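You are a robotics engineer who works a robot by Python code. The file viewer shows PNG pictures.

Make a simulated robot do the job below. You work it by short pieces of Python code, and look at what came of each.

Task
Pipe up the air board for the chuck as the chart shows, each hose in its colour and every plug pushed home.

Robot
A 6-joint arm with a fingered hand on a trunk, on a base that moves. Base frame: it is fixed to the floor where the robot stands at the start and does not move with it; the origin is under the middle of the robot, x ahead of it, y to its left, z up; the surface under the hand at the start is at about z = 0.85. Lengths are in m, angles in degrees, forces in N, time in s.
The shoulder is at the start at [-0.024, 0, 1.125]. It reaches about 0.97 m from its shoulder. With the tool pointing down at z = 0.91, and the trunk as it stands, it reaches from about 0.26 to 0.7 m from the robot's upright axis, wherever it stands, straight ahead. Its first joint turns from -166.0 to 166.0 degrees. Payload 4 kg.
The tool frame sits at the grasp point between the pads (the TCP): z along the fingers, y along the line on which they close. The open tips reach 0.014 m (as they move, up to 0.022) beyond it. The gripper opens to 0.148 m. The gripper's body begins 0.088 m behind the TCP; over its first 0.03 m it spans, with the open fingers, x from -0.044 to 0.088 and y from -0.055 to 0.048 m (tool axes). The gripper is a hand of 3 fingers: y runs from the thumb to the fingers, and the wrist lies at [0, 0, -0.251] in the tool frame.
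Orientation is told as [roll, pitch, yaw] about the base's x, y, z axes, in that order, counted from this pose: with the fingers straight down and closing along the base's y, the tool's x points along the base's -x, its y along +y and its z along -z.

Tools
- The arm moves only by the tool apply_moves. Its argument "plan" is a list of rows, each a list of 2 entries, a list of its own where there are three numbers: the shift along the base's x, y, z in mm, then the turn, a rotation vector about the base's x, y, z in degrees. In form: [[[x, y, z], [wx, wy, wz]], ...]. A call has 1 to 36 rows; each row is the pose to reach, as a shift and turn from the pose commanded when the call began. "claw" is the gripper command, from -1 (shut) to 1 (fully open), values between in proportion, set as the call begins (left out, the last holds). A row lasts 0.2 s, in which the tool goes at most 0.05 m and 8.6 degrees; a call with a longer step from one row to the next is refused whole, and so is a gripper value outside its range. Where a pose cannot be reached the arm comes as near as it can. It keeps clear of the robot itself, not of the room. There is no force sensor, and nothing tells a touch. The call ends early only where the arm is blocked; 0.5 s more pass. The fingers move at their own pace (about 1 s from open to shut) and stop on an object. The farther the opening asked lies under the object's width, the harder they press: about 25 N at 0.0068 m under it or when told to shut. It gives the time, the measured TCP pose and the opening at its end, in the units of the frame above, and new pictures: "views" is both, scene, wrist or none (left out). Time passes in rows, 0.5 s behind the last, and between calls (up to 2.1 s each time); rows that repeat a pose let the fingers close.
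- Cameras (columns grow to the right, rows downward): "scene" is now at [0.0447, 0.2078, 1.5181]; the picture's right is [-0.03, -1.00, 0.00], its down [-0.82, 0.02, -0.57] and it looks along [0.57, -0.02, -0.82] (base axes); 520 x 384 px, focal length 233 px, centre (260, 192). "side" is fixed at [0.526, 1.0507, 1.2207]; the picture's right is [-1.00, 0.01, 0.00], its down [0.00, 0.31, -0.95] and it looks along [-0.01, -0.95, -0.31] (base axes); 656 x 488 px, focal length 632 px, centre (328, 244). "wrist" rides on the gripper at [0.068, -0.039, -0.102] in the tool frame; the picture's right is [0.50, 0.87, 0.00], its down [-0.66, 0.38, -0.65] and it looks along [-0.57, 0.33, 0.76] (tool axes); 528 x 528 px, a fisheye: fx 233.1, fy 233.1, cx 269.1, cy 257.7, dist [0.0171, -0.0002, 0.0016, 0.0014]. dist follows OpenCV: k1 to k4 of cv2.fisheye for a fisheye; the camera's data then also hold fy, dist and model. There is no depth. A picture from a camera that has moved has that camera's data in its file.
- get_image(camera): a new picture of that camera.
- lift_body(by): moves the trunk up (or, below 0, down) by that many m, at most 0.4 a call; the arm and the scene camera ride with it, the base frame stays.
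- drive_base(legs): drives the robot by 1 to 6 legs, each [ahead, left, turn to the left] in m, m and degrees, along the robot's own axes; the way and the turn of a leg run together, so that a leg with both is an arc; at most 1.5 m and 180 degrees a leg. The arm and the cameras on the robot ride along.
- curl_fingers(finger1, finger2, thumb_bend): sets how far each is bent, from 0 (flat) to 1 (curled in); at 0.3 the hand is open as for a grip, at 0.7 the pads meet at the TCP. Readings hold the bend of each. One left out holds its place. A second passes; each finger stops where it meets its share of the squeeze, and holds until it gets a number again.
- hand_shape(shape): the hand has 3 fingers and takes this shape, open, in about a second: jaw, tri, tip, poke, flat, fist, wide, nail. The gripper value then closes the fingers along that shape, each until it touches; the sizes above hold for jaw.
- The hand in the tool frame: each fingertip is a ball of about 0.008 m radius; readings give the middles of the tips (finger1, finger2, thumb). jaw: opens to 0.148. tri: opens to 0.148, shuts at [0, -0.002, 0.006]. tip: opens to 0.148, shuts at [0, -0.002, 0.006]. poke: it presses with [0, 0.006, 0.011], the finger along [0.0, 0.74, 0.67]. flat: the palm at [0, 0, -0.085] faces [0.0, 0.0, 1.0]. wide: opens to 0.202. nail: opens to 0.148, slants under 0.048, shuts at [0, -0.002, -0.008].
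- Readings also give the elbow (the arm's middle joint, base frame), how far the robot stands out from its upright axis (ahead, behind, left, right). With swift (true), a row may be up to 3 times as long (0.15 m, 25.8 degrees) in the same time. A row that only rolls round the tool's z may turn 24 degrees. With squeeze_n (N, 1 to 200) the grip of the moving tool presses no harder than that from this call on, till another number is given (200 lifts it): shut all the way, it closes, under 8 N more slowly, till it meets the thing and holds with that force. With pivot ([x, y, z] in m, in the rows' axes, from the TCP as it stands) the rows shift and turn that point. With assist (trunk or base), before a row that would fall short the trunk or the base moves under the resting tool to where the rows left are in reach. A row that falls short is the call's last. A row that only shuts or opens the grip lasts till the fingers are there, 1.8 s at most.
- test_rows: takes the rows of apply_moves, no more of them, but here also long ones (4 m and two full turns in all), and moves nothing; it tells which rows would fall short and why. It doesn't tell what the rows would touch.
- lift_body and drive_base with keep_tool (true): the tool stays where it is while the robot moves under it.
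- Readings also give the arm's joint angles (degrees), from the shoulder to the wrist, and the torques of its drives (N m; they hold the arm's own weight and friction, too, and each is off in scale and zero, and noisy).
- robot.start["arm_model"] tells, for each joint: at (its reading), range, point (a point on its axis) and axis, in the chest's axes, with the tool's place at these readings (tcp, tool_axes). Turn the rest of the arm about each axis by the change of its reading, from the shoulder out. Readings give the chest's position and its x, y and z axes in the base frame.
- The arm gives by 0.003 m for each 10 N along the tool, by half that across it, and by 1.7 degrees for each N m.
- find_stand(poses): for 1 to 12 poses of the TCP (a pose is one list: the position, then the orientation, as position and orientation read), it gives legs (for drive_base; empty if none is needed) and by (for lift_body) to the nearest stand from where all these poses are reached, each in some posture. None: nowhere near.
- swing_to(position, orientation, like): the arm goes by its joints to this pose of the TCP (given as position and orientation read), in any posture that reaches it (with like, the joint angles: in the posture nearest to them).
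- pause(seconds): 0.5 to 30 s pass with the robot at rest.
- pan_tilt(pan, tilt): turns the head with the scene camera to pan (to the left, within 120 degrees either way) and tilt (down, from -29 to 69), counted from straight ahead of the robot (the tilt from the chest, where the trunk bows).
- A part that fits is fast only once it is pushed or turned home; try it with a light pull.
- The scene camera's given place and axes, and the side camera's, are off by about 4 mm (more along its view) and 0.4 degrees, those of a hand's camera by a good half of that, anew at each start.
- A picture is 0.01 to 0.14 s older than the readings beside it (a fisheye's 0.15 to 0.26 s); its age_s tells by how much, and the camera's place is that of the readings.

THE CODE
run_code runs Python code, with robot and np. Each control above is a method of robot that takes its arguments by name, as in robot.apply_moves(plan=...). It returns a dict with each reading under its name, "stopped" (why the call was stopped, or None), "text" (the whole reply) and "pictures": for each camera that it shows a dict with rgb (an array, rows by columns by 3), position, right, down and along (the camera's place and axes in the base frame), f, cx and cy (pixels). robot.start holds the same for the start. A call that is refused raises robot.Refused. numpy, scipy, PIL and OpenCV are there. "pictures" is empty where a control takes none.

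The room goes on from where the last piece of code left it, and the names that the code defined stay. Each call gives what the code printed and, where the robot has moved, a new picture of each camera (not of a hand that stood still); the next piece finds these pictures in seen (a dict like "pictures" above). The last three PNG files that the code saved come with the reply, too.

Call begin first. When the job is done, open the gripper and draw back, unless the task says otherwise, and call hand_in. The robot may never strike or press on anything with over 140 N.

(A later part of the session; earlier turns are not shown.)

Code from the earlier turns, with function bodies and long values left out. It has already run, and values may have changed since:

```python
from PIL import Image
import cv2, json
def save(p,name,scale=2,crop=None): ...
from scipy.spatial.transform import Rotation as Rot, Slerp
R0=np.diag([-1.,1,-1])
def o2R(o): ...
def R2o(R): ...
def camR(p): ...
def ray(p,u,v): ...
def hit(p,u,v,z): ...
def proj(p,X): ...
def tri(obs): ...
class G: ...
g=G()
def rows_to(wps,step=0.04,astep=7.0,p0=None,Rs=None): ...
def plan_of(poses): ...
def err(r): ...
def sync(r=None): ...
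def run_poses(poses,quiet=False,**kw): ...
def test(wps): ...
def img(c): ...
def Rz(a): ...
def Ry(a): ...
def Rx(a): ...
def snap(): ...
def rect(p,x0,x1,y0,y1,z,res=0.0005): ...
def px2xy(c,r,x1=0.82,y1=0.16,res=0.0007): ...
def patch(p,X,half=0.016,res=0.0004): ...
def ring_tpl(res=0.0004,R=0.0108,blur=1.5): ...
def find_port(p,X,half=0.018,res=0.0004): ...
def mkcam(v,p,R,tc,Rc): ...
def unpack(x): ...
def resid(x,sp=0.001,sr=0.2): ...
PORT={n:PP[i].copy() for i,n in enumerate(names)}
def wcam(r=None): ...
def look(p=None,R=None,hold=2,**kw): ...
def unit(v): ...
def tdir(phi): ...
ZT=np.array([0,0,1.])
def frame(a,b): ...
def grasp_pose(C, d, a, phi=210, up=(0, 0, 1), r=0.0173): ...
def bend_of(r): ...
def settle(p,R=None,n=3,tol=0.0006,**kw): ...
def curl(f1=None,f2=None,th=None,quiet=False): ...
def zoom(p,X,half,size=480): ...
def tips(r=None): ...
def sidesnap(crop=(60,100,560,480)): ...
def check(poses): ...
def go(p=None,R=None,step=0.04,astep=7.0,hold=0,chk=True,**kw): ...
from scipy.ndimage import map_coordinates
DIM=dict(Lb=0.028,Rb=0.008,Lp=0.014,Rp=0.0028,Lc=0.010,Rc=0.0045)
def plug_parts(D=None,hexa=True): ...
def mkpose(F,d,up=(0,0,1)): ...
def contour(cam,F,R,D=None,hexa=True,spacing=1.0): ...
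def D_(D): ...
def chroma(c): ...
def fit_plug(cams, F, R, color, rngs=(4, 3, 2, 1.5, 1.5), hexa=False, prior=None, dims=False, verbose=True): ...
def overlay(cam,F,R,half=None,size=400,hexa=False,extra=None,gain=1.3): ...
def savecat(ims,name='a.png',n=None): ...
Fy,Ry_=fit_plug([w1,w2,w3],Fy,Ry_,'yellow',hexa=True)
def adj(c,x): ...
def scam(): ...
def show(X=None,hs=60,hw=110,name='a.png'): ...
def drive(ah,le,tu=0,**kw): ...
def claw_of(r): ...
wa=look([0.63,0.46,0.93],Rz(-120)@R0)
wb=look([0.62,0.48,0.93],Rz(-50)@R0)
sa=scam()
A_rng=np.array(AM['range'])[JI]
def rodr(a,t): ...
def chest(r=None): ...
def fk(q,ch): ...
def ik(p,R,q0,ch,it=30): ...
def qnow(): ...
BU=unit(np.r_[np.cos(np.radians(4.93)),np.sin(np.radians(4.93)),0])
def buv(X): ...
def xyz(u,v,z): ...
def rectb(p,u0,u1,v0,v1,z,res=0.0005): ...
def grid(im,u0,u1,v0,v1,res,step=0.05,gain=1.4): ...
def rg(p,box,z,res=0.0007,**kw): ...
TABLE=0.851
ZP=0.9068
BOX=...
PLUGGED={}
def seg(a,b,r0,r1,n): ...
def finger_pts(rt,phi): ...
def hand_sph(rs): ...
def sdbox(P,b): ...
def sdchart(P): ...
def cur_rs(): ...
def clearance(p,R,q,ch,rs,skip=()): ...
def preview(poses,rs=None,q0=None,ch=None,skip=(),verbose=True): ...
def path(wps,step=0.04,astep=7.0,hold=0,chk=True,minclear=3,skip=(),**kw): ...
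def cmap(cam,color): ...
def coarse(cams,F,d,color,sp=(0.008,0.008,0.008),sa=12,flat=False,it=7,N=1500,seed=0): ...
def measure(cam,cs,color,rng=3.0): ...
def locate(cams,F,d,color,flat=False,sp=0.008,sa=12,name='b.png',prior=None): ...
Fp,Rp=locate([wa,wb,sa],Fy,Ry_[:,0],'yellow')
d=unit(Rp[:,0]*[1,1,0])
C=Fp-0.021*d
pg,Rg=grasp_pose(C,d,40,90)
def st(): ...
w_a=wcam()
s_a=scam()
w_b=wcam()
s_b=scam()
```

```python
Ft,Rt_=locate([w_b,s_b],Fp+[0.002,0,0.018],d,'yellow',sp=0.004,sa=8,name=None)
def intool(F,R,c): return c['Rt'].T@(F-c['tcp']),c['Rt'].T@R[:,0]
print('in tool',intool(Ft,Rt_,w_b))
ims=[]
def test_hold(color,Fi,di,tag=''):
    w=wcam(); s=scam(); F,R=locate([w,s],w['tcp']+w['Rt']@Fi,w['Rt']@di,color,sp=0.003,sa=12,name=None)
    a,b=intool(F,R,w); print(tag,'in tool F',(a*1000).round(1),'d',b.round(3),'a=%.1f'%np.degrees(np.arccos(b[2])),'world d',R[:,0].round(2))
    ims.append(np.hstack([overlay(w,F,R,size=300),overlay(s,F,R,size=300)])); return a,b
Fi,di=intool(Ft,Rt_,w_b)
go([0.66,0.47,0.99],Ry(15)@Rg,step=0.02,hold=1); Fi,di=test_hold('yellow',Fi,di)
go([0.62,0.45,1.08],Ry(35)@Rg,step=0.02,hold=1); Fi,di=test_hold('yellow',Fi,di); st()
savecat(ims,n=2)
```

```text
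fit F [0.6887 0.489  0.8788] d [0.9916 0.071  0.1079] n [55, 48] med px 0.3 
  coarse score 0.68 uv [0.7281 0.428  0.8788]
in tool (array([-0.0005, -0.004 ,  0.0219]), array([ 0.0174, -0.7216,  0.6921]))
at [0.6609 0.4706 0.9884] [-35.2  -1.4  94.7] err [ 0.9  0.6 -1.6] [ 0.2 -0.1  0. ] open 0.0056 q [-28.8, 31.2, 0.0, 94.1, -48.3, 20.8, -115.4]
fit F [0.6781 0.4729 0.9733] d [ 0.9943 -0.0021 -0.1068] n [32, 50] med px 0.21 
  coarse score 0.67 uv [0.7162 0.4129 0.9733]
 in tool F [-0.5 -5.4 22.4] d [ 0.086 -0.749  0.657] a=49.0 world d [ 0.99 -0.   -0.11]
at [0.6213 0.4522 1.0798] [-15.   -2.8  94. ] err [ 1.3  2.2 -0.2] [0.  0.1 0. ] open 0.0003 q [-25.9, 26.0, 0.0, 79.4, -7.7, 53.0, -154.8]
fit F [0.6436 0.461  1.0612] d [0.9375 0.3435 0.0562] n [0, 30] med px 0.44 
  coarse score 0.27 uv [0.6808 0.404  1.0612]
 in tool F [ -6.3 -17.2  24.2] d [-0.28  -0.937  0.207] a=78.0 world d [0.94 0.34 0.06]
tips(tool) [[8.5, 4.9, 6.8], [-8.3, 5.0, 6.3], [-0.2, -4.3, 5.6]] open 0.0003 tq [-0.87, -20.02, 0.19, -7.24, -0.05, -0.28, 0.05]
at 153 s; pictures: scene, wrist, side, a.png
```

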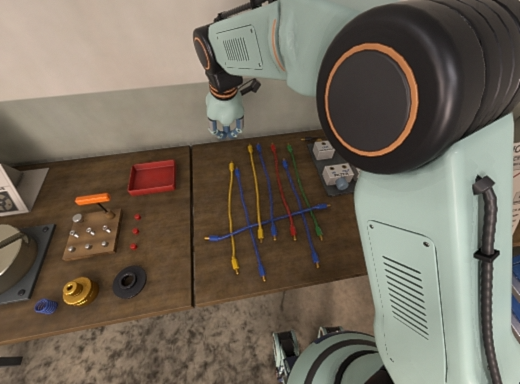

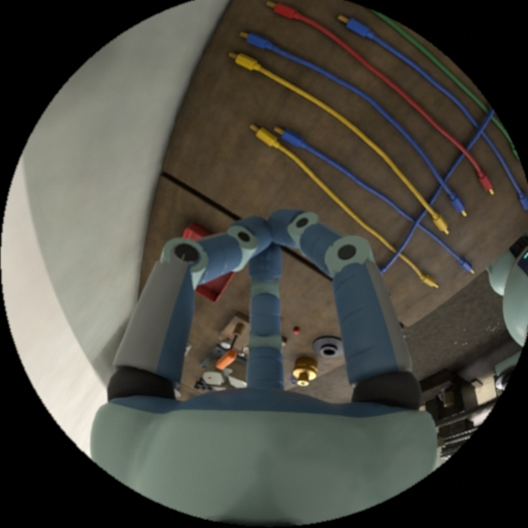

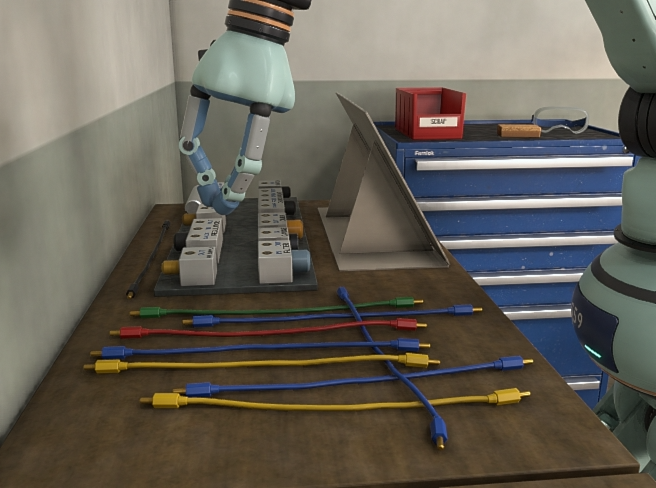

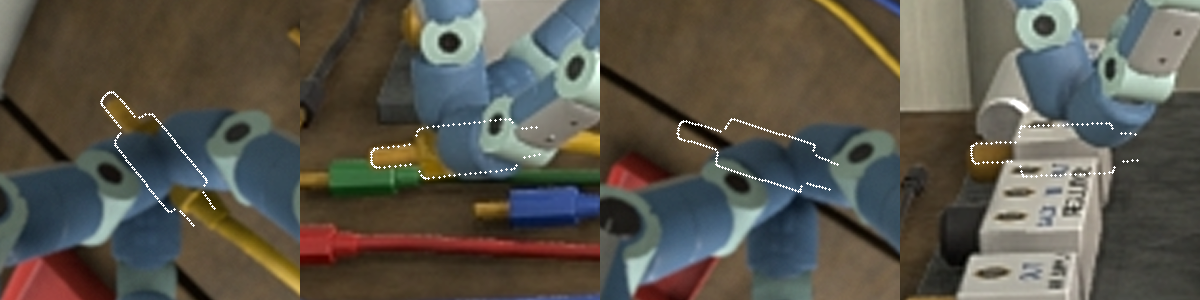

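```python
MISHAPS=['trial: yellow hose slipped from the fingers ~15-20 cm above the bench and fell back on it']
path([([0.55,0.43,1.05],Rz(70)@R0),([0.50,0.45,1.02],Rz(10)@R0),([0.40,0.55,1.0],Rz(-30)@R0)],claw=1,squeeze_n=25)
drive(0.005,-0.22)
wa=look([0.38,0.36,0.96],Rz(-30)@R0)
wb=look([0.38,0.36,0.96],Rz(-120)@R0)
bx=(0.26,0.56,0.10,0.52)
savecat([rg(wa,bx,0.858,0.0006),rg(wb,bx,0.858,0.0006)],n=2)
```

```text
at [0.4006 0.5518 0.9971] [ -0.1  -0.4 -30.2] err [ 0.6  1.8 -2.9] [-0.3 -0.3 -0.2] open 0.1466 q [-46.1, 22.8, 0.0, 100.7, -7.4, 51.4, -9.6]
base [0.0713, -0.019, -0.4] chest [0.0142, -0.0217, 1.1288] tcp [0.4063, 0.3272, 0.9995] None
at [0.3782 0.362  0.9593] [ -0.1  -0.2 -29.7] err [-1.8  2.  -0.7] [-0.2 -0.1  0.3] open 0.1466 q [-50.5, 27.5, 0.0, 101.2, -8.4, 46.9, -4.6]
at [0.3803 0.3608 0.9608] [   0.2   -0.1 -120. ] err [0.3 0.8 0.8] [-0.2 -0.1  0. ] open 0.1466 q [-50.4, 27.3, 0.0, 101.4, -8.3, 46.8, 85.5]
at 164 s; pictures: scene, wrist, side, a.png
```

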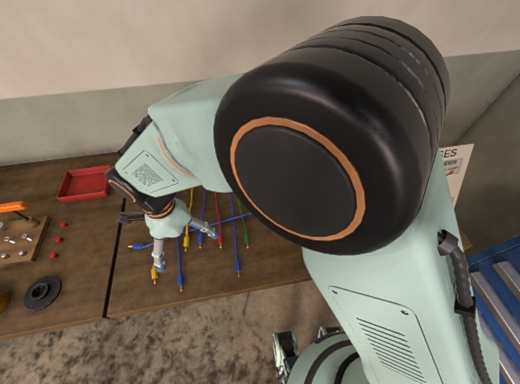

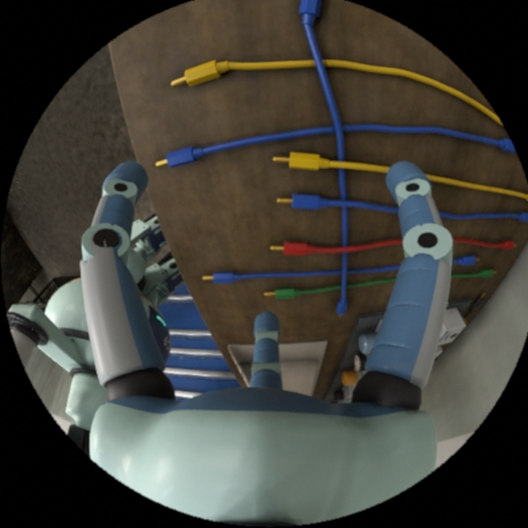

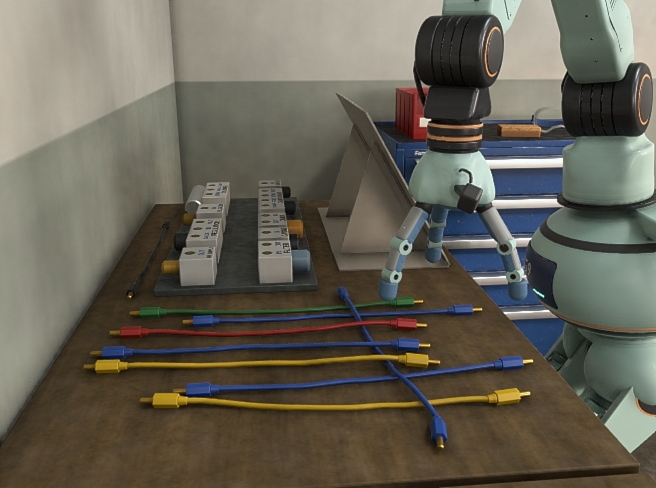

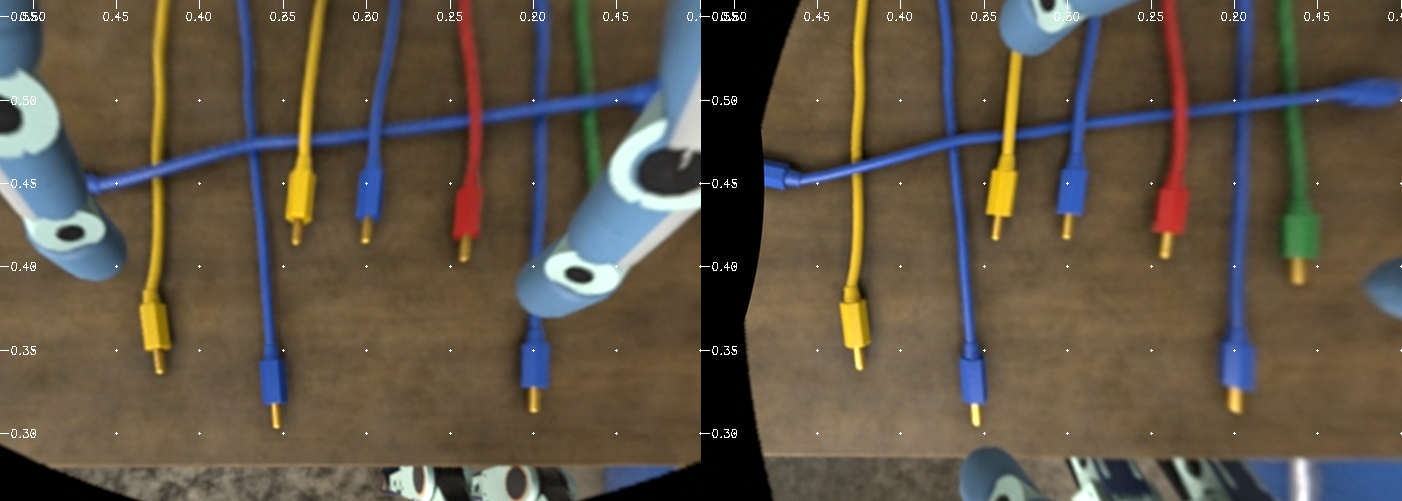

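```python
Fp,Rp=locate([wa,wb],xyz(0.352,0.427,0.858),-BU,'yellow',flat=True)
def tgrasp_pose(F,d,sgn=1,z=0.8595):
    d=unit(np.array(d)*[1,1,0]); R=frame(np.array([0,0,-1.]),sgn*d)@frame(ZT,np.array([1.,0,0])).T
    Cc=F-0.013*d; Cc[2]=z
    return Cc-R@np.array([0,-0.004,0.006]),R
pg,Rg=tgrasp_pose(Fp,Rp[:,0]); print(pg,R2o(Rg))
path([([0.36,0.40,0.96],Rz(-50)@R0),(pg+[0,0,0.05],Rg)],claw=claw_of(0.028))
go(pg+[0,0,0.008],Rg,step=0.015,hold=1)
go(pg,Rg,step=0.004,hold=1,chk=False); print(tips())
go(pg,Rg,hold=5,chk=False,claw=-1,squeeze_n=12); st()
go(pg+[0,0,0.012],Rg,step=0.006,hold=1,chk=False); st()
show()
```

```text
fit F [0.3154 0.4551 0.8565] d [-0.978  -0.2085 -0.0002] n [103, 112] med px 0.28 
  coarse score 1.65 uv [0.3533 0.4263 0.8565]
[0.3272 0.4617 0.8655] [ 0.      0.     12.0352]
at [0.327  0.4634 0.9151] [ 0.1 -0.5 12.1] err [-0.2  1.7 -0.4] [ 0.2 -0.5  0.1] open 0.0405 q [-60.9, 38.8, 0.0, 90.6, -9.4, 47.0, -35.4]
at [0.3259 0.4633 0.8749] [ 0.  -0.2 12.1] err [-1.3  1.6  1.4] [ 0.  -0.2  0.1] open 0.0405 q [-60.4, 43.0, 0.0, 90.6, -10.1, 42.8, -34.9]
at [0.3275 0.463  0.8658] [ 0.  -0.2 12.1] err [0.3 1.3 0.3] [ 0.  -0.2  0.1] open 0.0405 q [-60.2, 43.6, 0.0, 91.2, -10.3, 41.7, -34.8]
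[[0.3012 0.472  0.8604]
 [0.3478 0.4819 0.8611]
 [0.3333 0.436  0.859 ]]
at [0.3272 0.4619 0.8655] [ 0.  -0.2 12.1] err [-0.   0.2  0. ] [ 0.  -0.2  0.1] open 0.0153 q [-60.2, 43.5, 0.0, 91.2, -10.3, 41.7, -34.8]
tips(tool) [[5.8, 4.3, 4.2], [-9.4, 5.7, 3.4], [0.4, -19.2, 5.4]] open 0.0153 tq [-2.12, -21.48, 0.35, -5.07, 0.05, 0.14, 0.02]
at [0.3267 0.4626 0.8769] [ 0.1 -0.2 12.1] err [-0.5  0.9 -0.6] [ 0.1 -0.2  0.1] open 0.0146 q [-60.4, 42.5, 0.0, 91.1, -10.1, 42.8, -34.9]
tips(tool) [[4.4, 4.3, 3.8], [-8.9, 4.3, 3.6], [0.3, -17.9, 5.3]] open 0.0146 tq [-2.06, -22.1, 0.35, -5.44, 0.1, 0.15, 0.01]
at 173 s; pictures: scene, wrist, side, b.png, a.png
```

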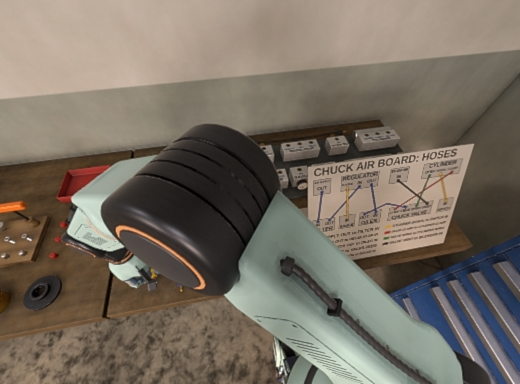

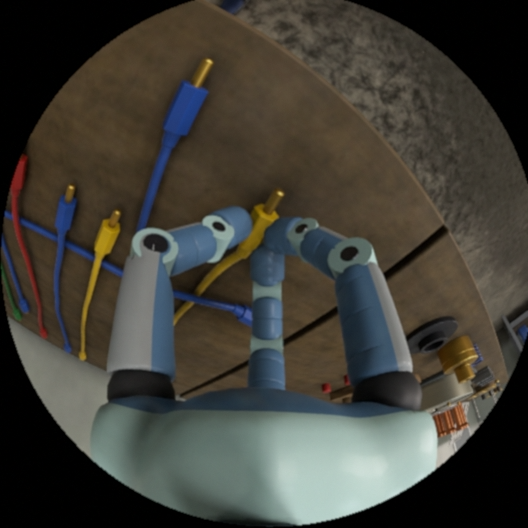

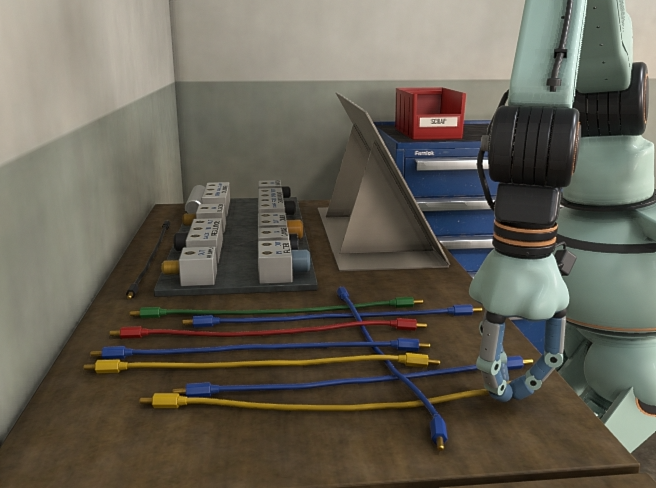

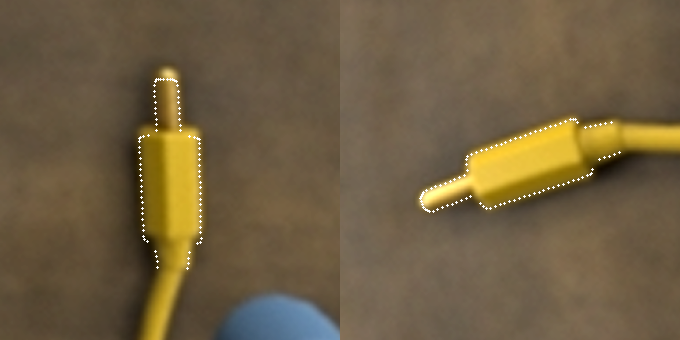

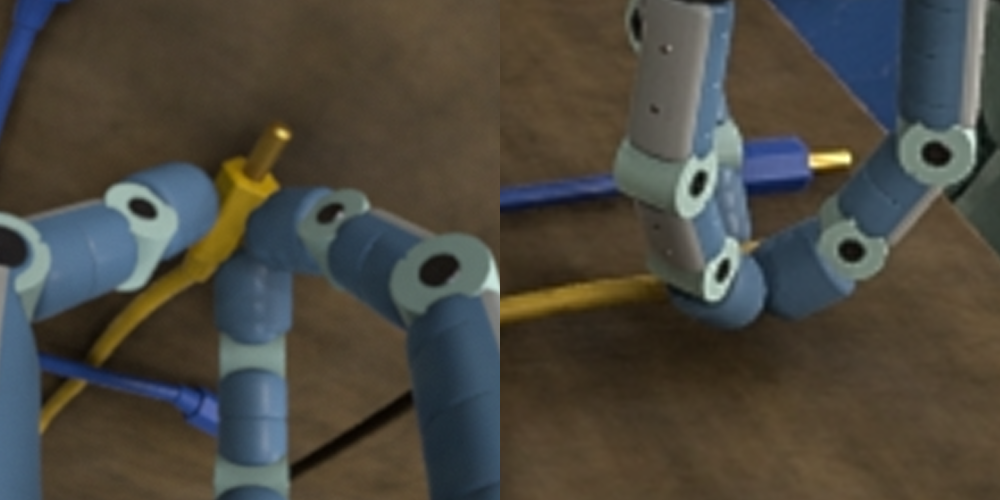

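```python
p1=xyz(0.205,0.427,g.p[2]); go(p1,Rz(5)@R0,step=0.015)
go(xyz(0.205,0.427,0.845),Ry(-15)@Rz(5)@R0,step=0.01,hold=1,chk=False)
go(hold=4,claw=claw_of(0.04),chk=False)
go(xyz(0.215,0.427,0.92),Rz(5)@R0,step=0.02,hold=1,chk=False,claw=0.3)
wa=wcam(); sa=scam()
wb=look(xyz(0.215,0.44,0.91),Rz(-100)@R0)
savecat([zoom(wa,xyz(0.2,0.427,0.84),120,450),zoom(wb,xyz(0.2,0.427,0.84),120,450),zoom(sa,xyz(0.25,0.427,0.84),90,450)])
```

```text
at [0.17   0.4417 0.8783] [ 0.1 -0.3  5.4] err [ 2.5 -1.3  0.8] [ 0.1 -0.3  0.4] open 0.0145 q [-75.5, 35.7, 0.0, 109.6, -14.1, 33.3, -8.5]
at [0.1676 0.4457 0.8462] [ -1.4 -15.    5.5] err [0.1 2.7 1.2] [-0.1 -0.1  0.3] open 0.0145 q [-82.8, 40.8, 0.0, 111.3, -44.8, 33.0, 26.3]
at [0.1675 0.4458 0.8462] [ -1.4 -14.9   5.5] err [-0.   2.8  1.2] [-0.1  0.   0.3] open 0.0637 q [-82.8, 40.8, 0.0, 111.3, -44.8, 32.9, 26.2]
at [0.1788 0.4458 0.9204] [ 0.  -0.5  5.3] err [1.3 1.9 0.4] [ 0.  -0.5  0.3] open 0.0955 q [-75.4, 31.4, 0.0, 107.8, -12.4, 39.3, -10.9]
at [0.1773 0.4575 0.9085] [ -0.2  -0.3 -99.9] err [ 0.9  0.7 -1.5] [-0.3  0.2  0.1] open 0.0955 q [-75.4, 34.1, 0.0, 105.1, -11.3, 39.7, 93.5]
at 184 s; pictures: scene, wrist, side, a.png
```

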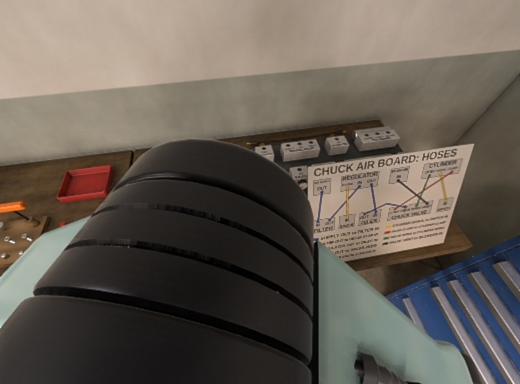

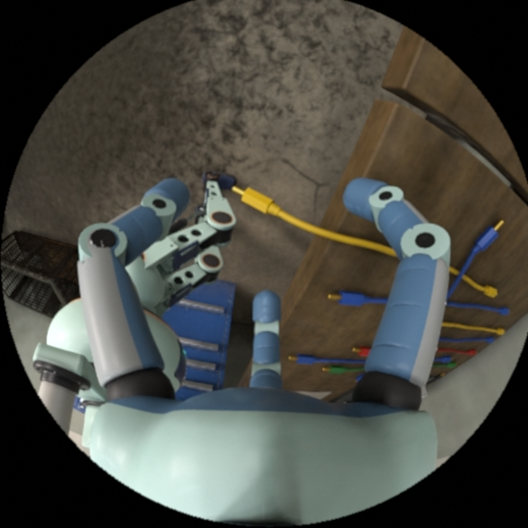

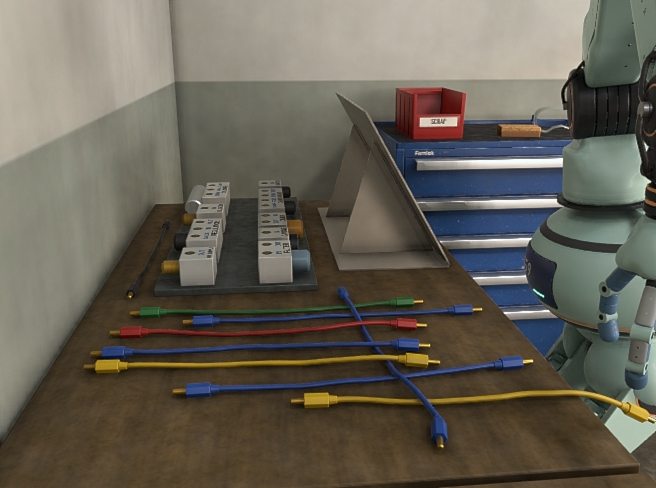

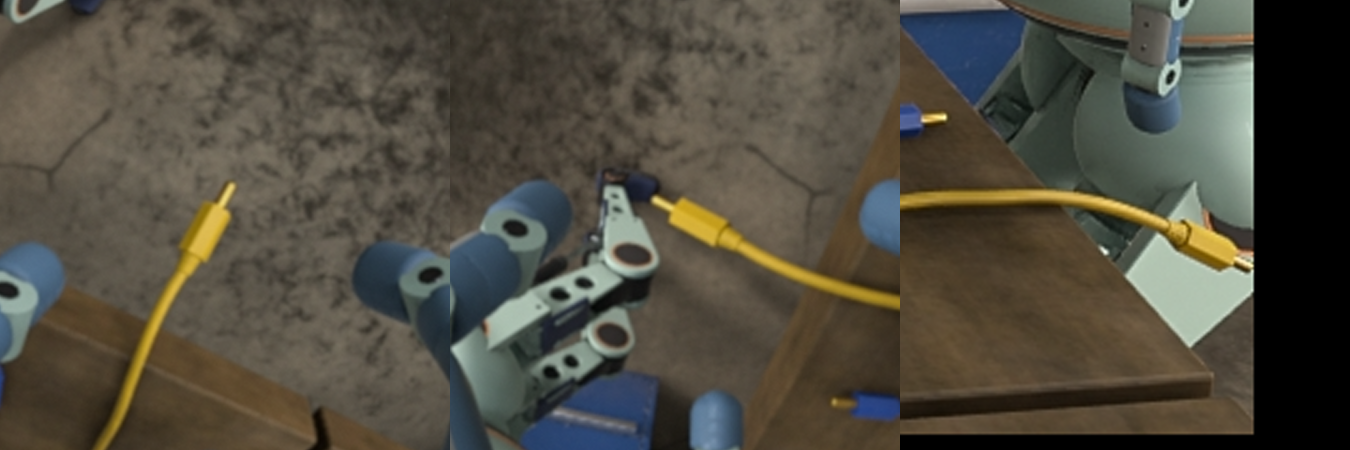

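```python
Fp,Rp=locate([wa,wb,sa],xyz(0.195,0.435,0.84),-BU*0.9+[0,0,-0.4],'yellow',sp=0.012,sa=15)
d=Rp[:,0]
def chuck_pose(F,d,a,phi,back=0.017,up=(0,0,1)):
    return grasp_pose(F-back*unit(d),d,a,phi,up,r=0.0)
for a in (10,20):
  for phi in (90,210):
    pg,Rg=chuck_pose(Fp,d,a,phi)
    print(a,phi,R2o(Rg).round(0))
    pre=pg+[0,0,0.08]
    preview(rows_to([(pre,Rz(-90 if phi==90 else 0)@R0),(pre,Rg),(pg,Rg)]),rs=[0.03]*3)
```

```text
fit F [0.1627 0.4391 0.8199] d [-0.8821 -0.0602 -0.4673] n [90, 81, 61] med px 0.22 
  coarse score 1.10 uv [0.1999 0.4235 0.8199]
10 90 [-52.   0. -86.]
preview: margin (36.1, 5) ikerr 0.0001 q end [-54.  61.  81.  33.  74.  30.] [(-9.4, 'table', 'f1', 11), (235.5, 'chart', 'upper', 11), (261.9, 'tray', 'wrist', 11)]
10 210 [33. 43. 47.]
preview: margin (36.1, 5) ikerr 0.0001 q end [-54.  61.  81.  33.  74. -90.] [(-9.4, 'table', 'f2', 25), (235.5, 'chart', 'upper', 25), (261.9, 'tray', 'wrist', 25)]
20 90 [-42.   0. -86.]
preview: margin (38.4, 3) ikerr 0.0000 q end [-57.  55.  88.  30.  64.  33.] [(-3.9, 'table', 'f1', 10), (254.1, 'chart', 'upper', 10), (294.0, 'tray', 'wrist', 10)]
20 210 [24. 36. 42.]
preview: margin (38.4, 3) ikerr 0.0001 q end [-57.  55.  88.  30.  64. -87.] [(-3.9, 'table', 'f2', 24), (254.1, 'chart', 'upper', 24), (294.0, 'tray', 'wrist', 24)]
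at 184 s; pictures: b.png
```

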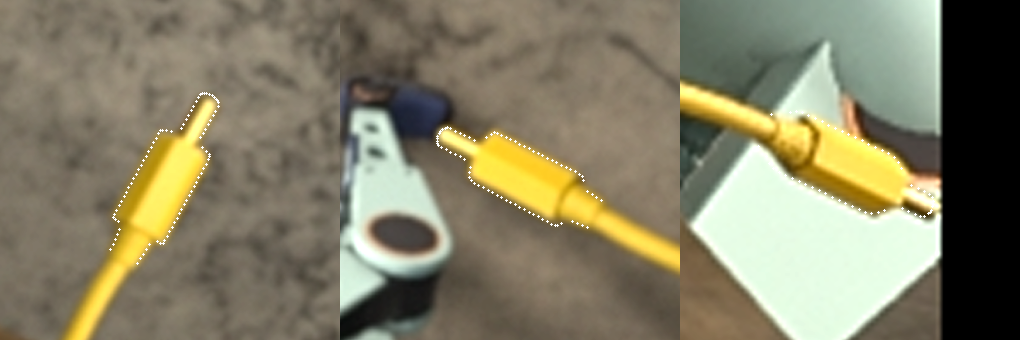

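```python
pg,Rg=chuck_pose(Fp,d,22,90)
upv=unit(np.array([0,0,1.])-d*d[2])
pre=pg+[0,0,0.07]
preview(rows_to([(pre,Rg),(pg,Rg)]),rs=[0.022]*3)
go(pre,Rg,claw=claw_of(0.022))
go(pg+0.025*upv,Rg,step=0.015,hold=1)
go(pg,Rg,step=0.006,hold=2,minclear=-2)
w=wcam(); s=scam()
F2,R2=locate([w,s],Fp,d,'yellow',sp=0.002,sa=4,name=None)
print(intool(F2-0.017*R2[:,0],R2,w)); st()
savecat([overlay(w,F2,R2,size=450),overlay(s,F2,R2,size=450)])
```

```text
preview: margin (42.4, 3) ikerr 0.0000 q end [-57.  54.  89.  29.  62.  34.] [(-0.8, 'table', 'f1', 8), (257.6, 'chart', 'upper', 8), (300.9, 'tray', 'wrist', 8)]
at [0.1824 0.4411 0.9024] [-40.4   0.  -85.9] err [0.8 0.7 0. ] [-0.   0.3  0.2] open 0.0265 q [-58.0, 45.9, 0.0, 90.6, 27.6, 67.4, 37.4]
at [0.1714 0.4399 0.8529] [-40.4  -0.1 -85.9] err [ 1.5  0.3 -1.6] [-0.1  0.2  0.2] open 0.0272 q [-58.3, 50.8, 0.0, 91.1, 28.9, 62.6, 34.9]
at [0.182  0.4417 0.8342] [-40.3  -0.1 -85.9] err [0.4 1.3 1.8] [-0.1  0.1  0.2] open 0.0272 q [-57.2, 53.9, 0.0, 88.4, 28.5, 62.5, 34.0]
fit F [0.1607 0.4369 0.818 ] d [-0.8772 -0.0946 -0.4706] n [99, 61] med px 0.58 
  coarse score 1.27 uv [0.1976 0.4215 0.818 ]
(array([-0.0027,  0.0003,  0.0105]), array([-0.0308, -0.3681,  0.9293]))
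tips(tool) [[18.4, 11.4, 5.9], [-19.2, 10.8, 4.9], [0.1, -22.2, 6.2]] open 0.0272 tq [-1.99, -22.4, 0.49, -4.55, 0.39, 0.6, 0.02]
at 189 s; pictures: scene, wrist, side, a.png
```

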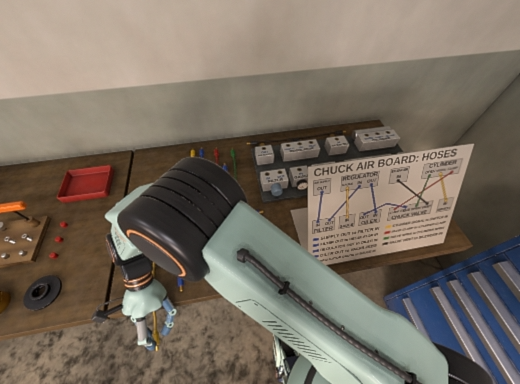

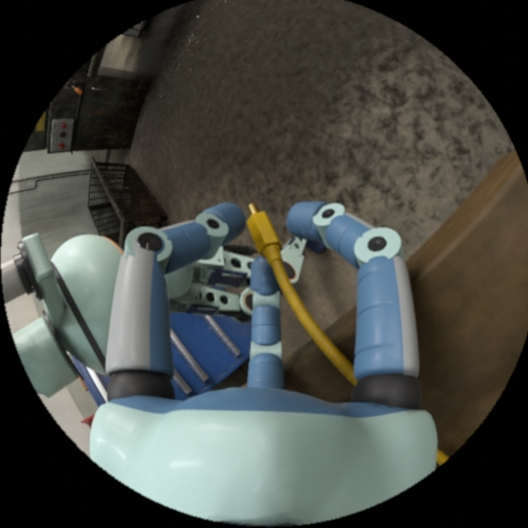

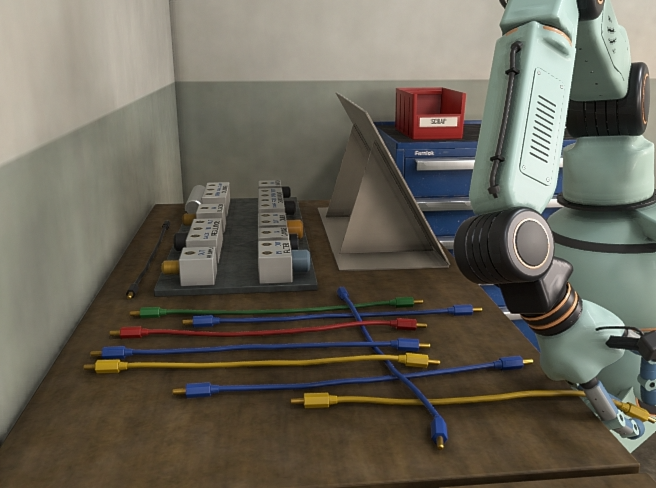

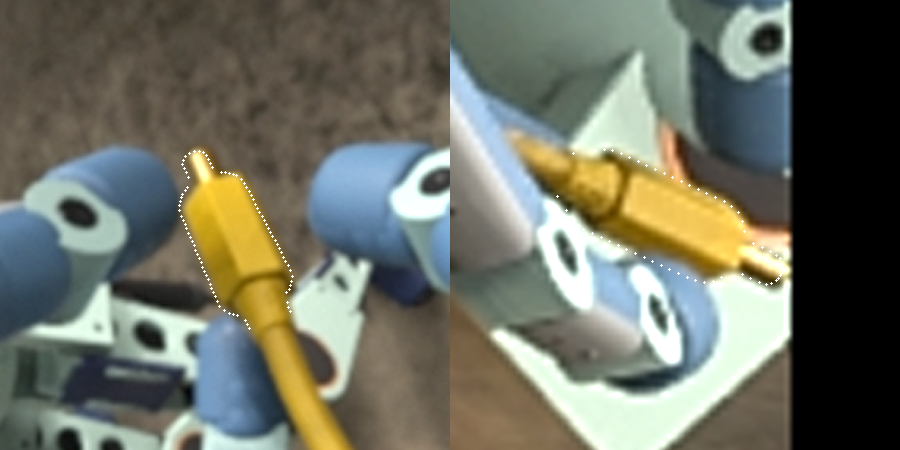

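```python
go(g.p+g.R@np.array([-0.0015,0,0.003]),hold=1,chk=False)
go(hold=5,chk=False,claw=-1,squeeze_n=25); st()
ims=[]
Fi,di=test_hold('yellow',np.array([0,-0.006,0.022]),np.array([0,-0.36,0.93]))
go(g.p+[0.01,0,0.06],step=0.015,hold=1,chk=False); st()
Fi,di=test_hold('yellow',Fi,di)
savecat(ims,n=2)
```

```text
at [0.1809 0.4397 0.8294] [-40.3   0.  -85.9] err [ 1.1  1.  -0.7] [-0.   0.2  0.2] open 0.0272 q [-57.2, 54.0, 0.0, 88.9, 28.6, 62.0, 33.7]
at [0.1811 0.4398 0.8293] [-40.3  -0.1 -85.9] err [ 1.3  1.1 -0.8] [-0.1  0.1  0.2] open 0.0101 q [-57.2, 54.0, 0.0, 88.8, 28.6, 62.0, 33.7]
tips(tool) [[10.6, 6.5, 5.0], [-9.0, 6.7, 5.0], [-0.6, -10.0, 5.4]] open 0.0101 tq [-2.21, -22.96, 0.51, -4.08, 0.41, 0.66, 0.01]
fit F [0.1658 0.4398 0.8159] d [-0.7639 -0.1098 -0.636 ] n [35, 23] med px 0.28 
  coarse score 0.90 uv [0.2029 0.424  0.8159]
 in tool F [ 1.2 -3.  20.1] d [-0.054 -0.176  0.983] a=10.6 world d [-0.76 -0.11 -0.64]
at [0.189  0.438  0.8889] [-40.3  -0.1 -85.9] err [-0.8 -0.7 -1.2] [-0.1  0.1  0.2] open 0.0101 q [-57.1, 47.5, 0.0, 90.1, 27.4, 66.7, 36.5]
tips(tool) [[10.6, 6.5, 5.0], [-9.0, 6.7, 5.0], [-0.6, -10.0, 5.4]] open 0.0101 tq [-2.64, -23.01, 0.48, -4.94, 0.53, 0.7, 0.01]
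fit F [0.175  0.4407 0.8775] d [-0.7972 -0.1419 -0.5868] n [16, 29] med px 0.32 
  coarse score 0.87 uv [0.2123 0.4241 0.8775]
 in tool F [ 3.8 -3.1 17.5] d [-0.084 -0.235  0.969] a=14.4 world d [-0.8  -0.14 -0.59]
at 193 s; pictures: scene, wrist, side, a.png
```

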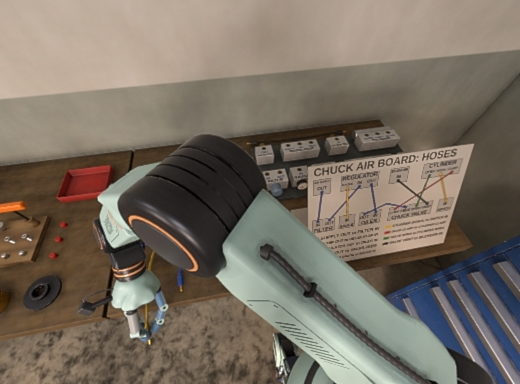

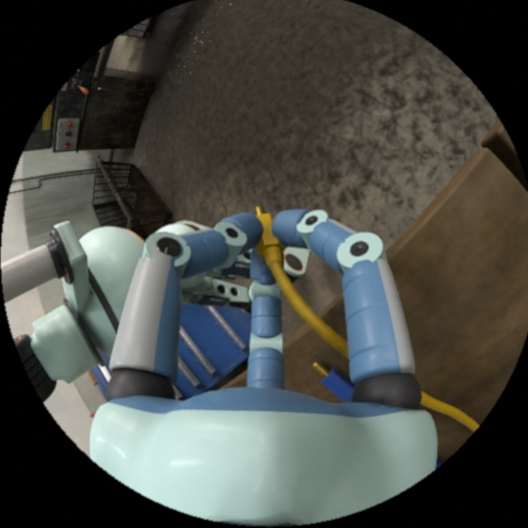

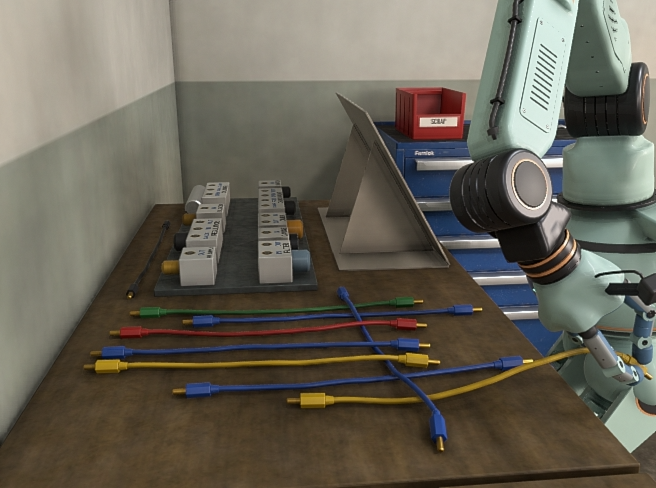

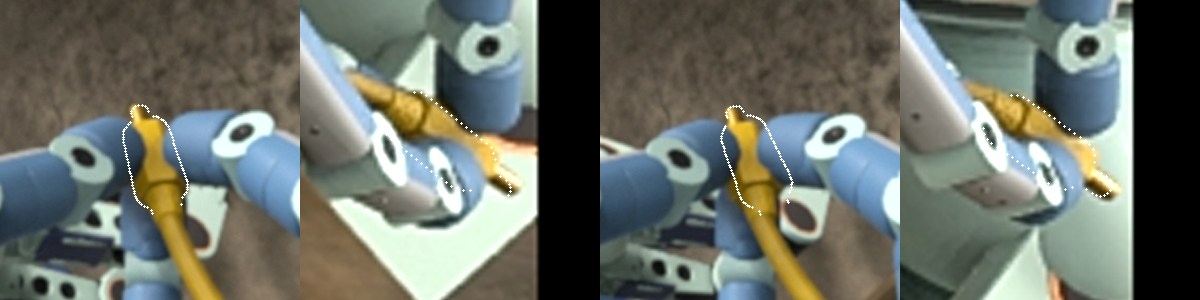

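```python
ims=[]
def sidesnap(crop=(256,100,656,480)): 
    s=img('side'); ims.append(np.array(Image.fromarray(s['rgb']).crop(crop)))
go(xyz(0.19,0.44,0.97),step=0.015,hold=1); sidesnap()
Rv=Rz(-86)@R0
go(xyz(0.20,0.45,1.05),Rot.from_rotvec(0.5*Rot.from_matrix(Rv@g.R.T).as_rotvec()).as_matrix()@g.R,step=0.015,hold=1); sidesnap(); st()
go(xyz(0.27,0.46,1.12),Rv,step=0.015,hold=2); sidesnap(); st()
savecat(ims,'b.png')
show()
```

```text
at [0.1519 0.4556 0.9718] [-40.3  -0.1 -85.9] err [0.4 0.9 1.8] [-0.1  0.1  0.2] open 0.0101 q [-62.2, 39.0, 0.0, 91.2, 28.3, 71.4, 43.6]
at [0.1602 0.4652 1.0495] [-19.9   0.  -85.7] err [-0.4 -0.3 -0.5] [ 0.  -0.2  0.3] open 0.0101 q [-70.5, 26.8, 0.0, 91.9, 11.9, 67.5, 60.8]
tips(tool) [[10.2, 7.3, 5.3], [-8.2, 6.0, 4.7], [-0.6, -10.0, 5.4]] open 0.0101 tq [-2.07, -18.28, 0.25, -6.19, 0.41, 0.2, 0.06]
at [0.2299 0.482  1.1185] [ -0.1   0.  -86. ] err [ 0.4  0.5 -1.5] [-0.   0.1  0. ] open 0.0102 q [-73.5, 23.1, 0.0, 83.4, -7.8, 71.5, 71.4]
tips(tool) [[10.3, 5.5, 4.1], [-8.2, 6.0, 4.7], [-0.6, -10.0, 5.4]] open 0.0102 tq [-2.08, -18.39, 0.23, -6.66, 0.01, -0.01, 0.04]
at 201 s; pictures: scene, wrist, side, b.png, a.png
```

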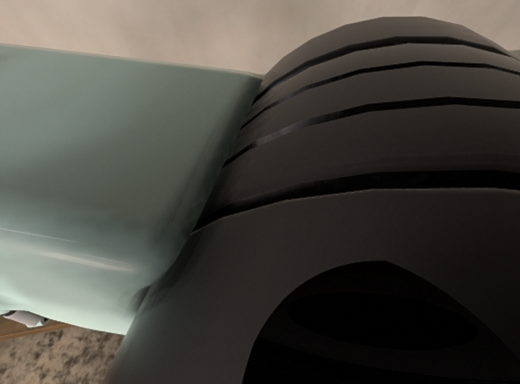

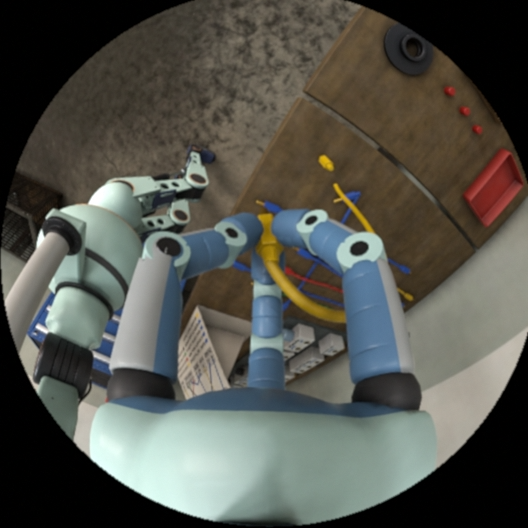

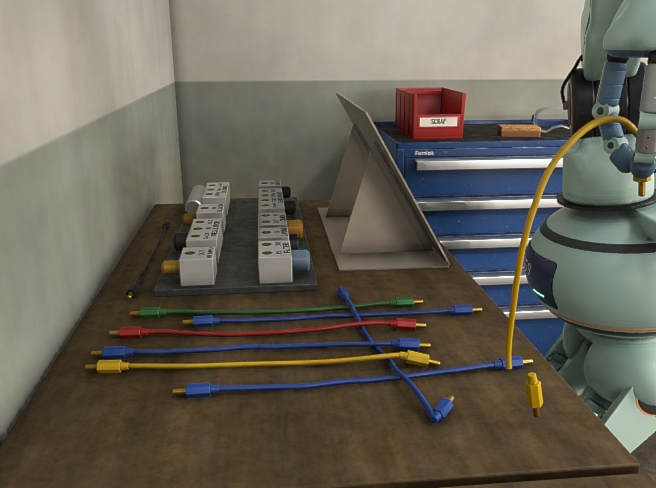

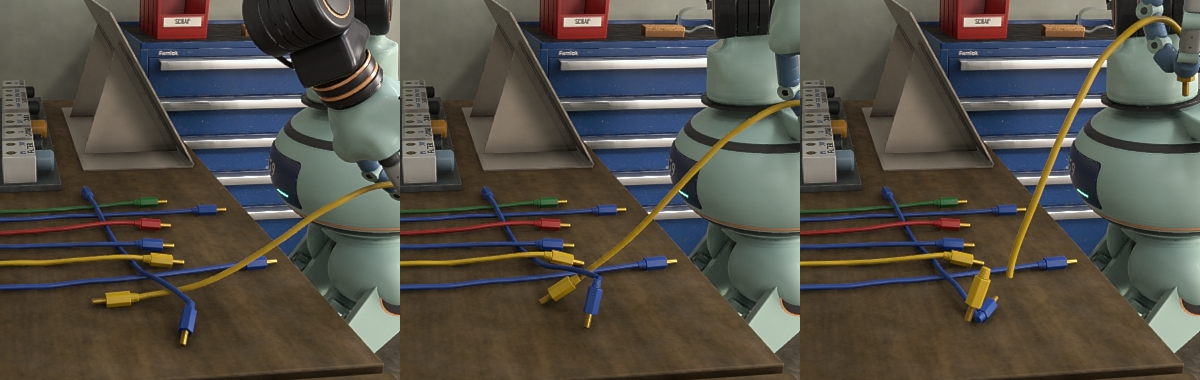

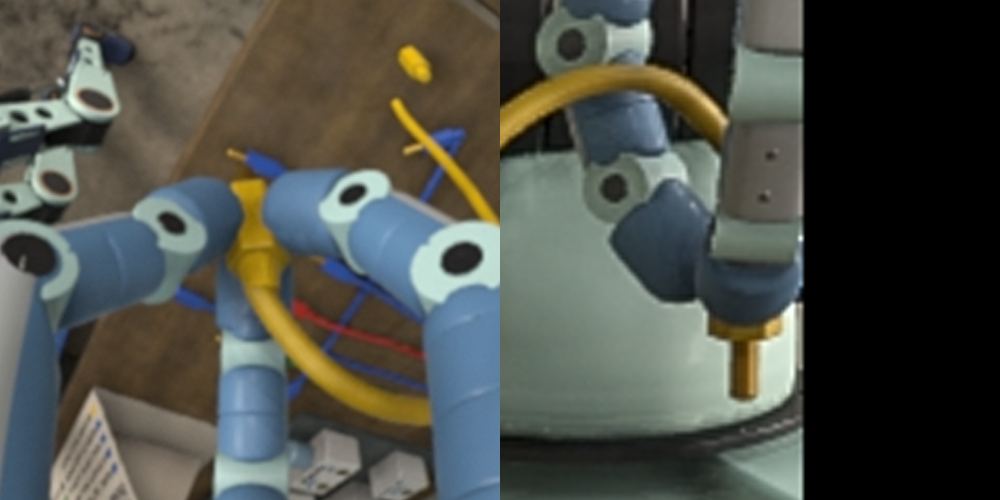

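```python
ims=[]
for k in range(3):
    g.last=robot.pause(seconds=2.0); sidesnap()
savecat(ims,'b.png')
```

```text
at 209 s; pictures: scene, wrist, side, b.png
```

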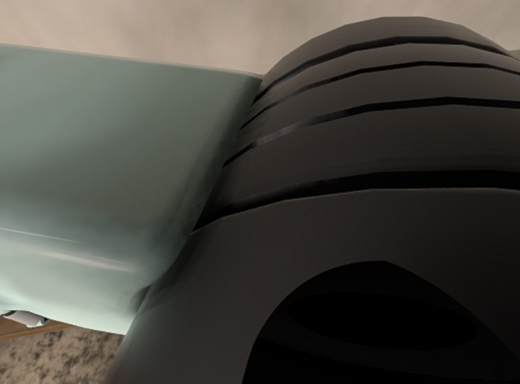

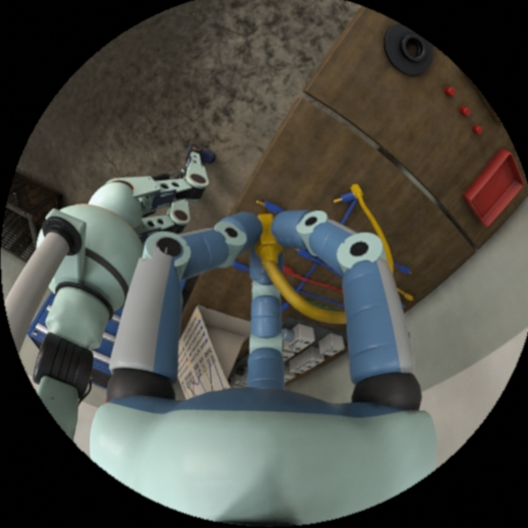

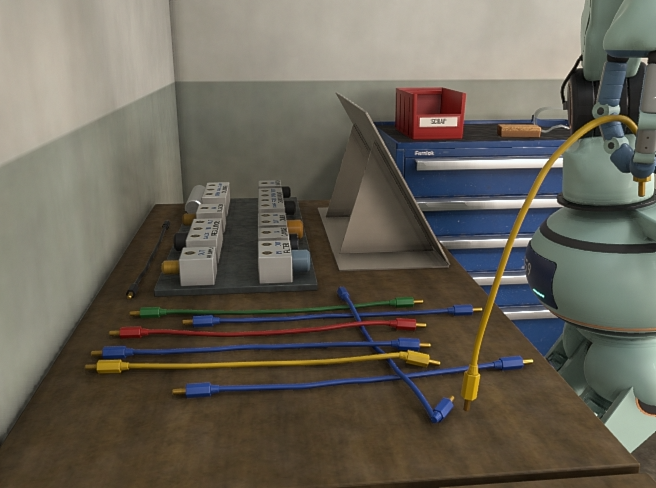

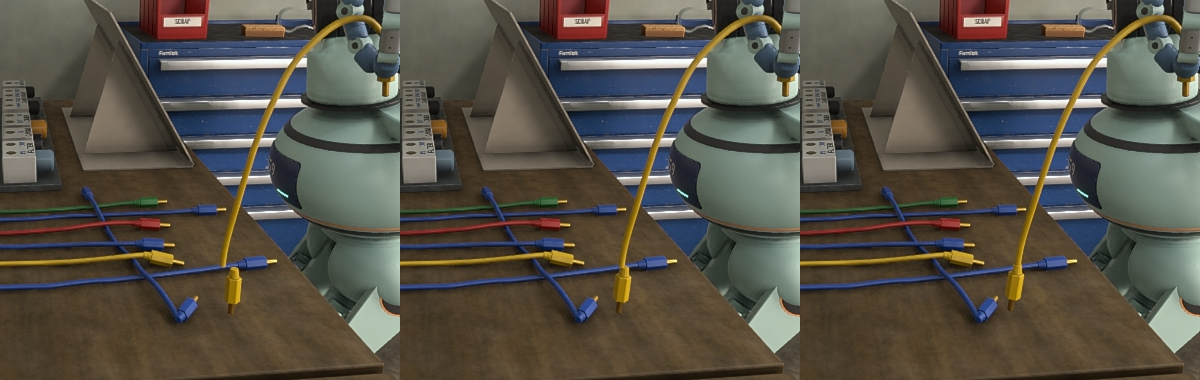

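```python
def totool(c,tcp,Rt):
    o=dict(c); M=Rt.T@camR(c); o['position']=Rt.T@(c['position']-tcp); o['right'],o['down'],o['along']=M.T; return o
def side_tool():
    s=scam(); return totool(s,np.array(g.last['position']),o2R(g.last['orientation']))
def wrist_tool():
    w=wcam(); return totool(w,w['tcp'],w['Rt'])
go([0.42,0.50,1.15],step=0.02,hold=2)
cams=[]
for yaw in (-86,-40,5,50):
    go(None,Rz(yaw)@R0,astep=6,hold=4,quiet=True); cams.append(side_tool())
cams.append(wrist_tool())
Fi,Ri=locate(cams,np.array([0,0,0.019]),np.array([0,0,1.]),'yellow',sp=0.003,sa=12,name=None)
print('tip',(Fi+DIM['Lp']*Ri[:,0])*1000)
savecat([overlay(c,Fi,Ri,size=280,half=0.03*c['f']/np.linalg.norm(c['position'])) for c in cams])
```

```text
at [0.42   0.4982 1.1497] [ -0.1   0.  -86. ] err [ 0.  -1.8 -0.3] [-0.   0.1  0. ] open 0.0101 q [-57.4, 42.3, 0.0, 42.1, -6.5, 91.6, 52.6]
fit F [ 0.0009 -0.001   0.0198] d [ 0.015  -0.0827  0.9965] n [45, 58, 69, 49, 29] med px 0.36 
  coarse score 0.76 uv [ 0.0009 -0.0011  0.0198]
tip [ 1.1626 -2.2329 34.3795]
at 221 s; pictures: scene, wrist, side, a.png
```

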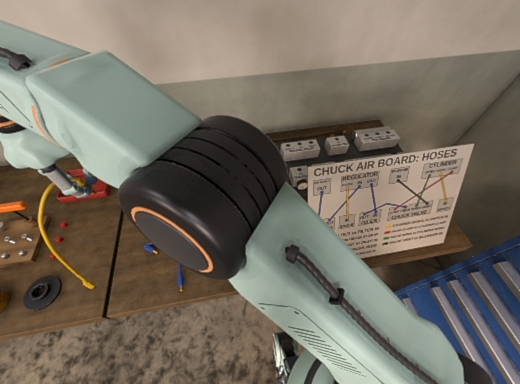

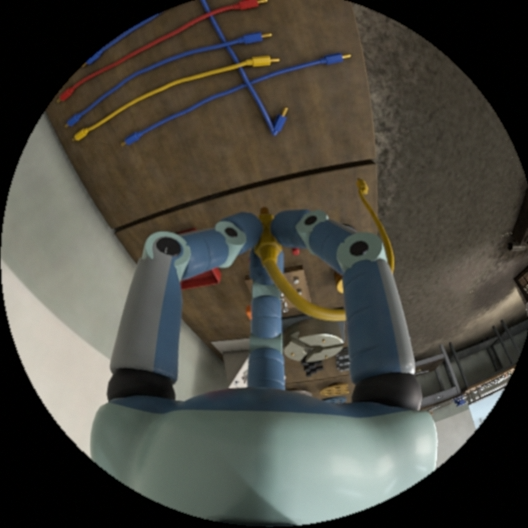

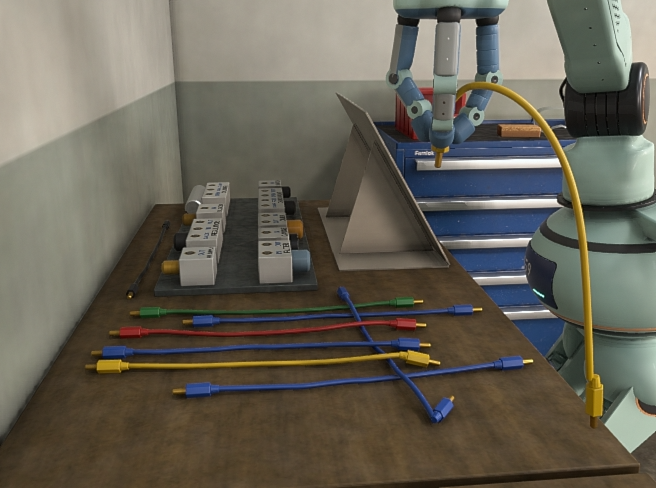

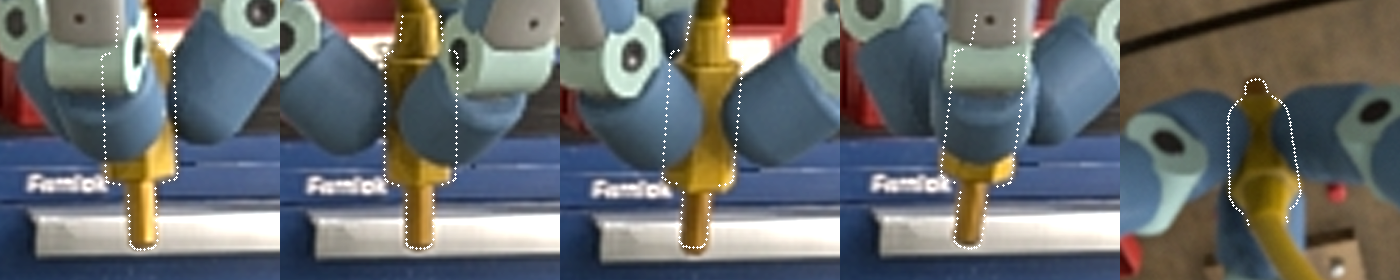

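```python
go([0.45,0.42,1.18],Rz(0)@R0,step=0.02,astep=5)
go([0.56,0.22,1.18],Rz(-60)@R0,step=0.02,astep=5)
drive(0.0,-0.28)
print(g.last['stands out'])
drive(0.055,0.0)
robot.pan_tilt(pan=-15,tilt=52)
go(np.r_[PORT['SWITCH IN'][:2],1.175],Rz(-60)@R0,step=0.02)
g.last=robot.pause(seconds=6)
show(X=np.r_[PORT['CYL SIGNAL'][:2],0.93],hs=40,hw=60)
```

```text
at [0.4494 0.4196 1.1804] [ 0.  -0.5  0.3] err [-0.6 -0.4  0.4] [ 0.  -0.5  0.3] open 0.0101 q [-51.3, 31.1, 0.0, 55.9, -6.2, 87.9, -39.6]
at [0.5606 0.2211 1.18  ] [ -0.3  -0.2 -59.8] err [0.6 1.1 0. ] [-0.3  0.2  0.2] open 0.0102 q [-27.5, 23.8, 0.0, 65.0, -3.6, 84.6, -3.1]
base [0.0631, -0.3074, -0.2] chest [0.0115, -0.3059, 1.1295] tcp [0.5589, -0.0635, 1.1811] None
[0.544, 0.278, 0.341, 0.26]
base [0.1225, -0.3033, -0.2] chest [0.067, -0.3061, 1.1293] tcp [0.614, -0.0643, 1.1812] None
at [ 0.6527 -0.3959  1.1764] [ -0.2  -0.1 -60. ] err [ 0.4 -0.1  1.4] [-0.2  0.1 -0. ] open 0.0103 q [9.5, 21.4, 0.0, 68.7, 1.1, 82.5, -39.9]
at 245 s; pictures: scene, wrist, side, a.png
```

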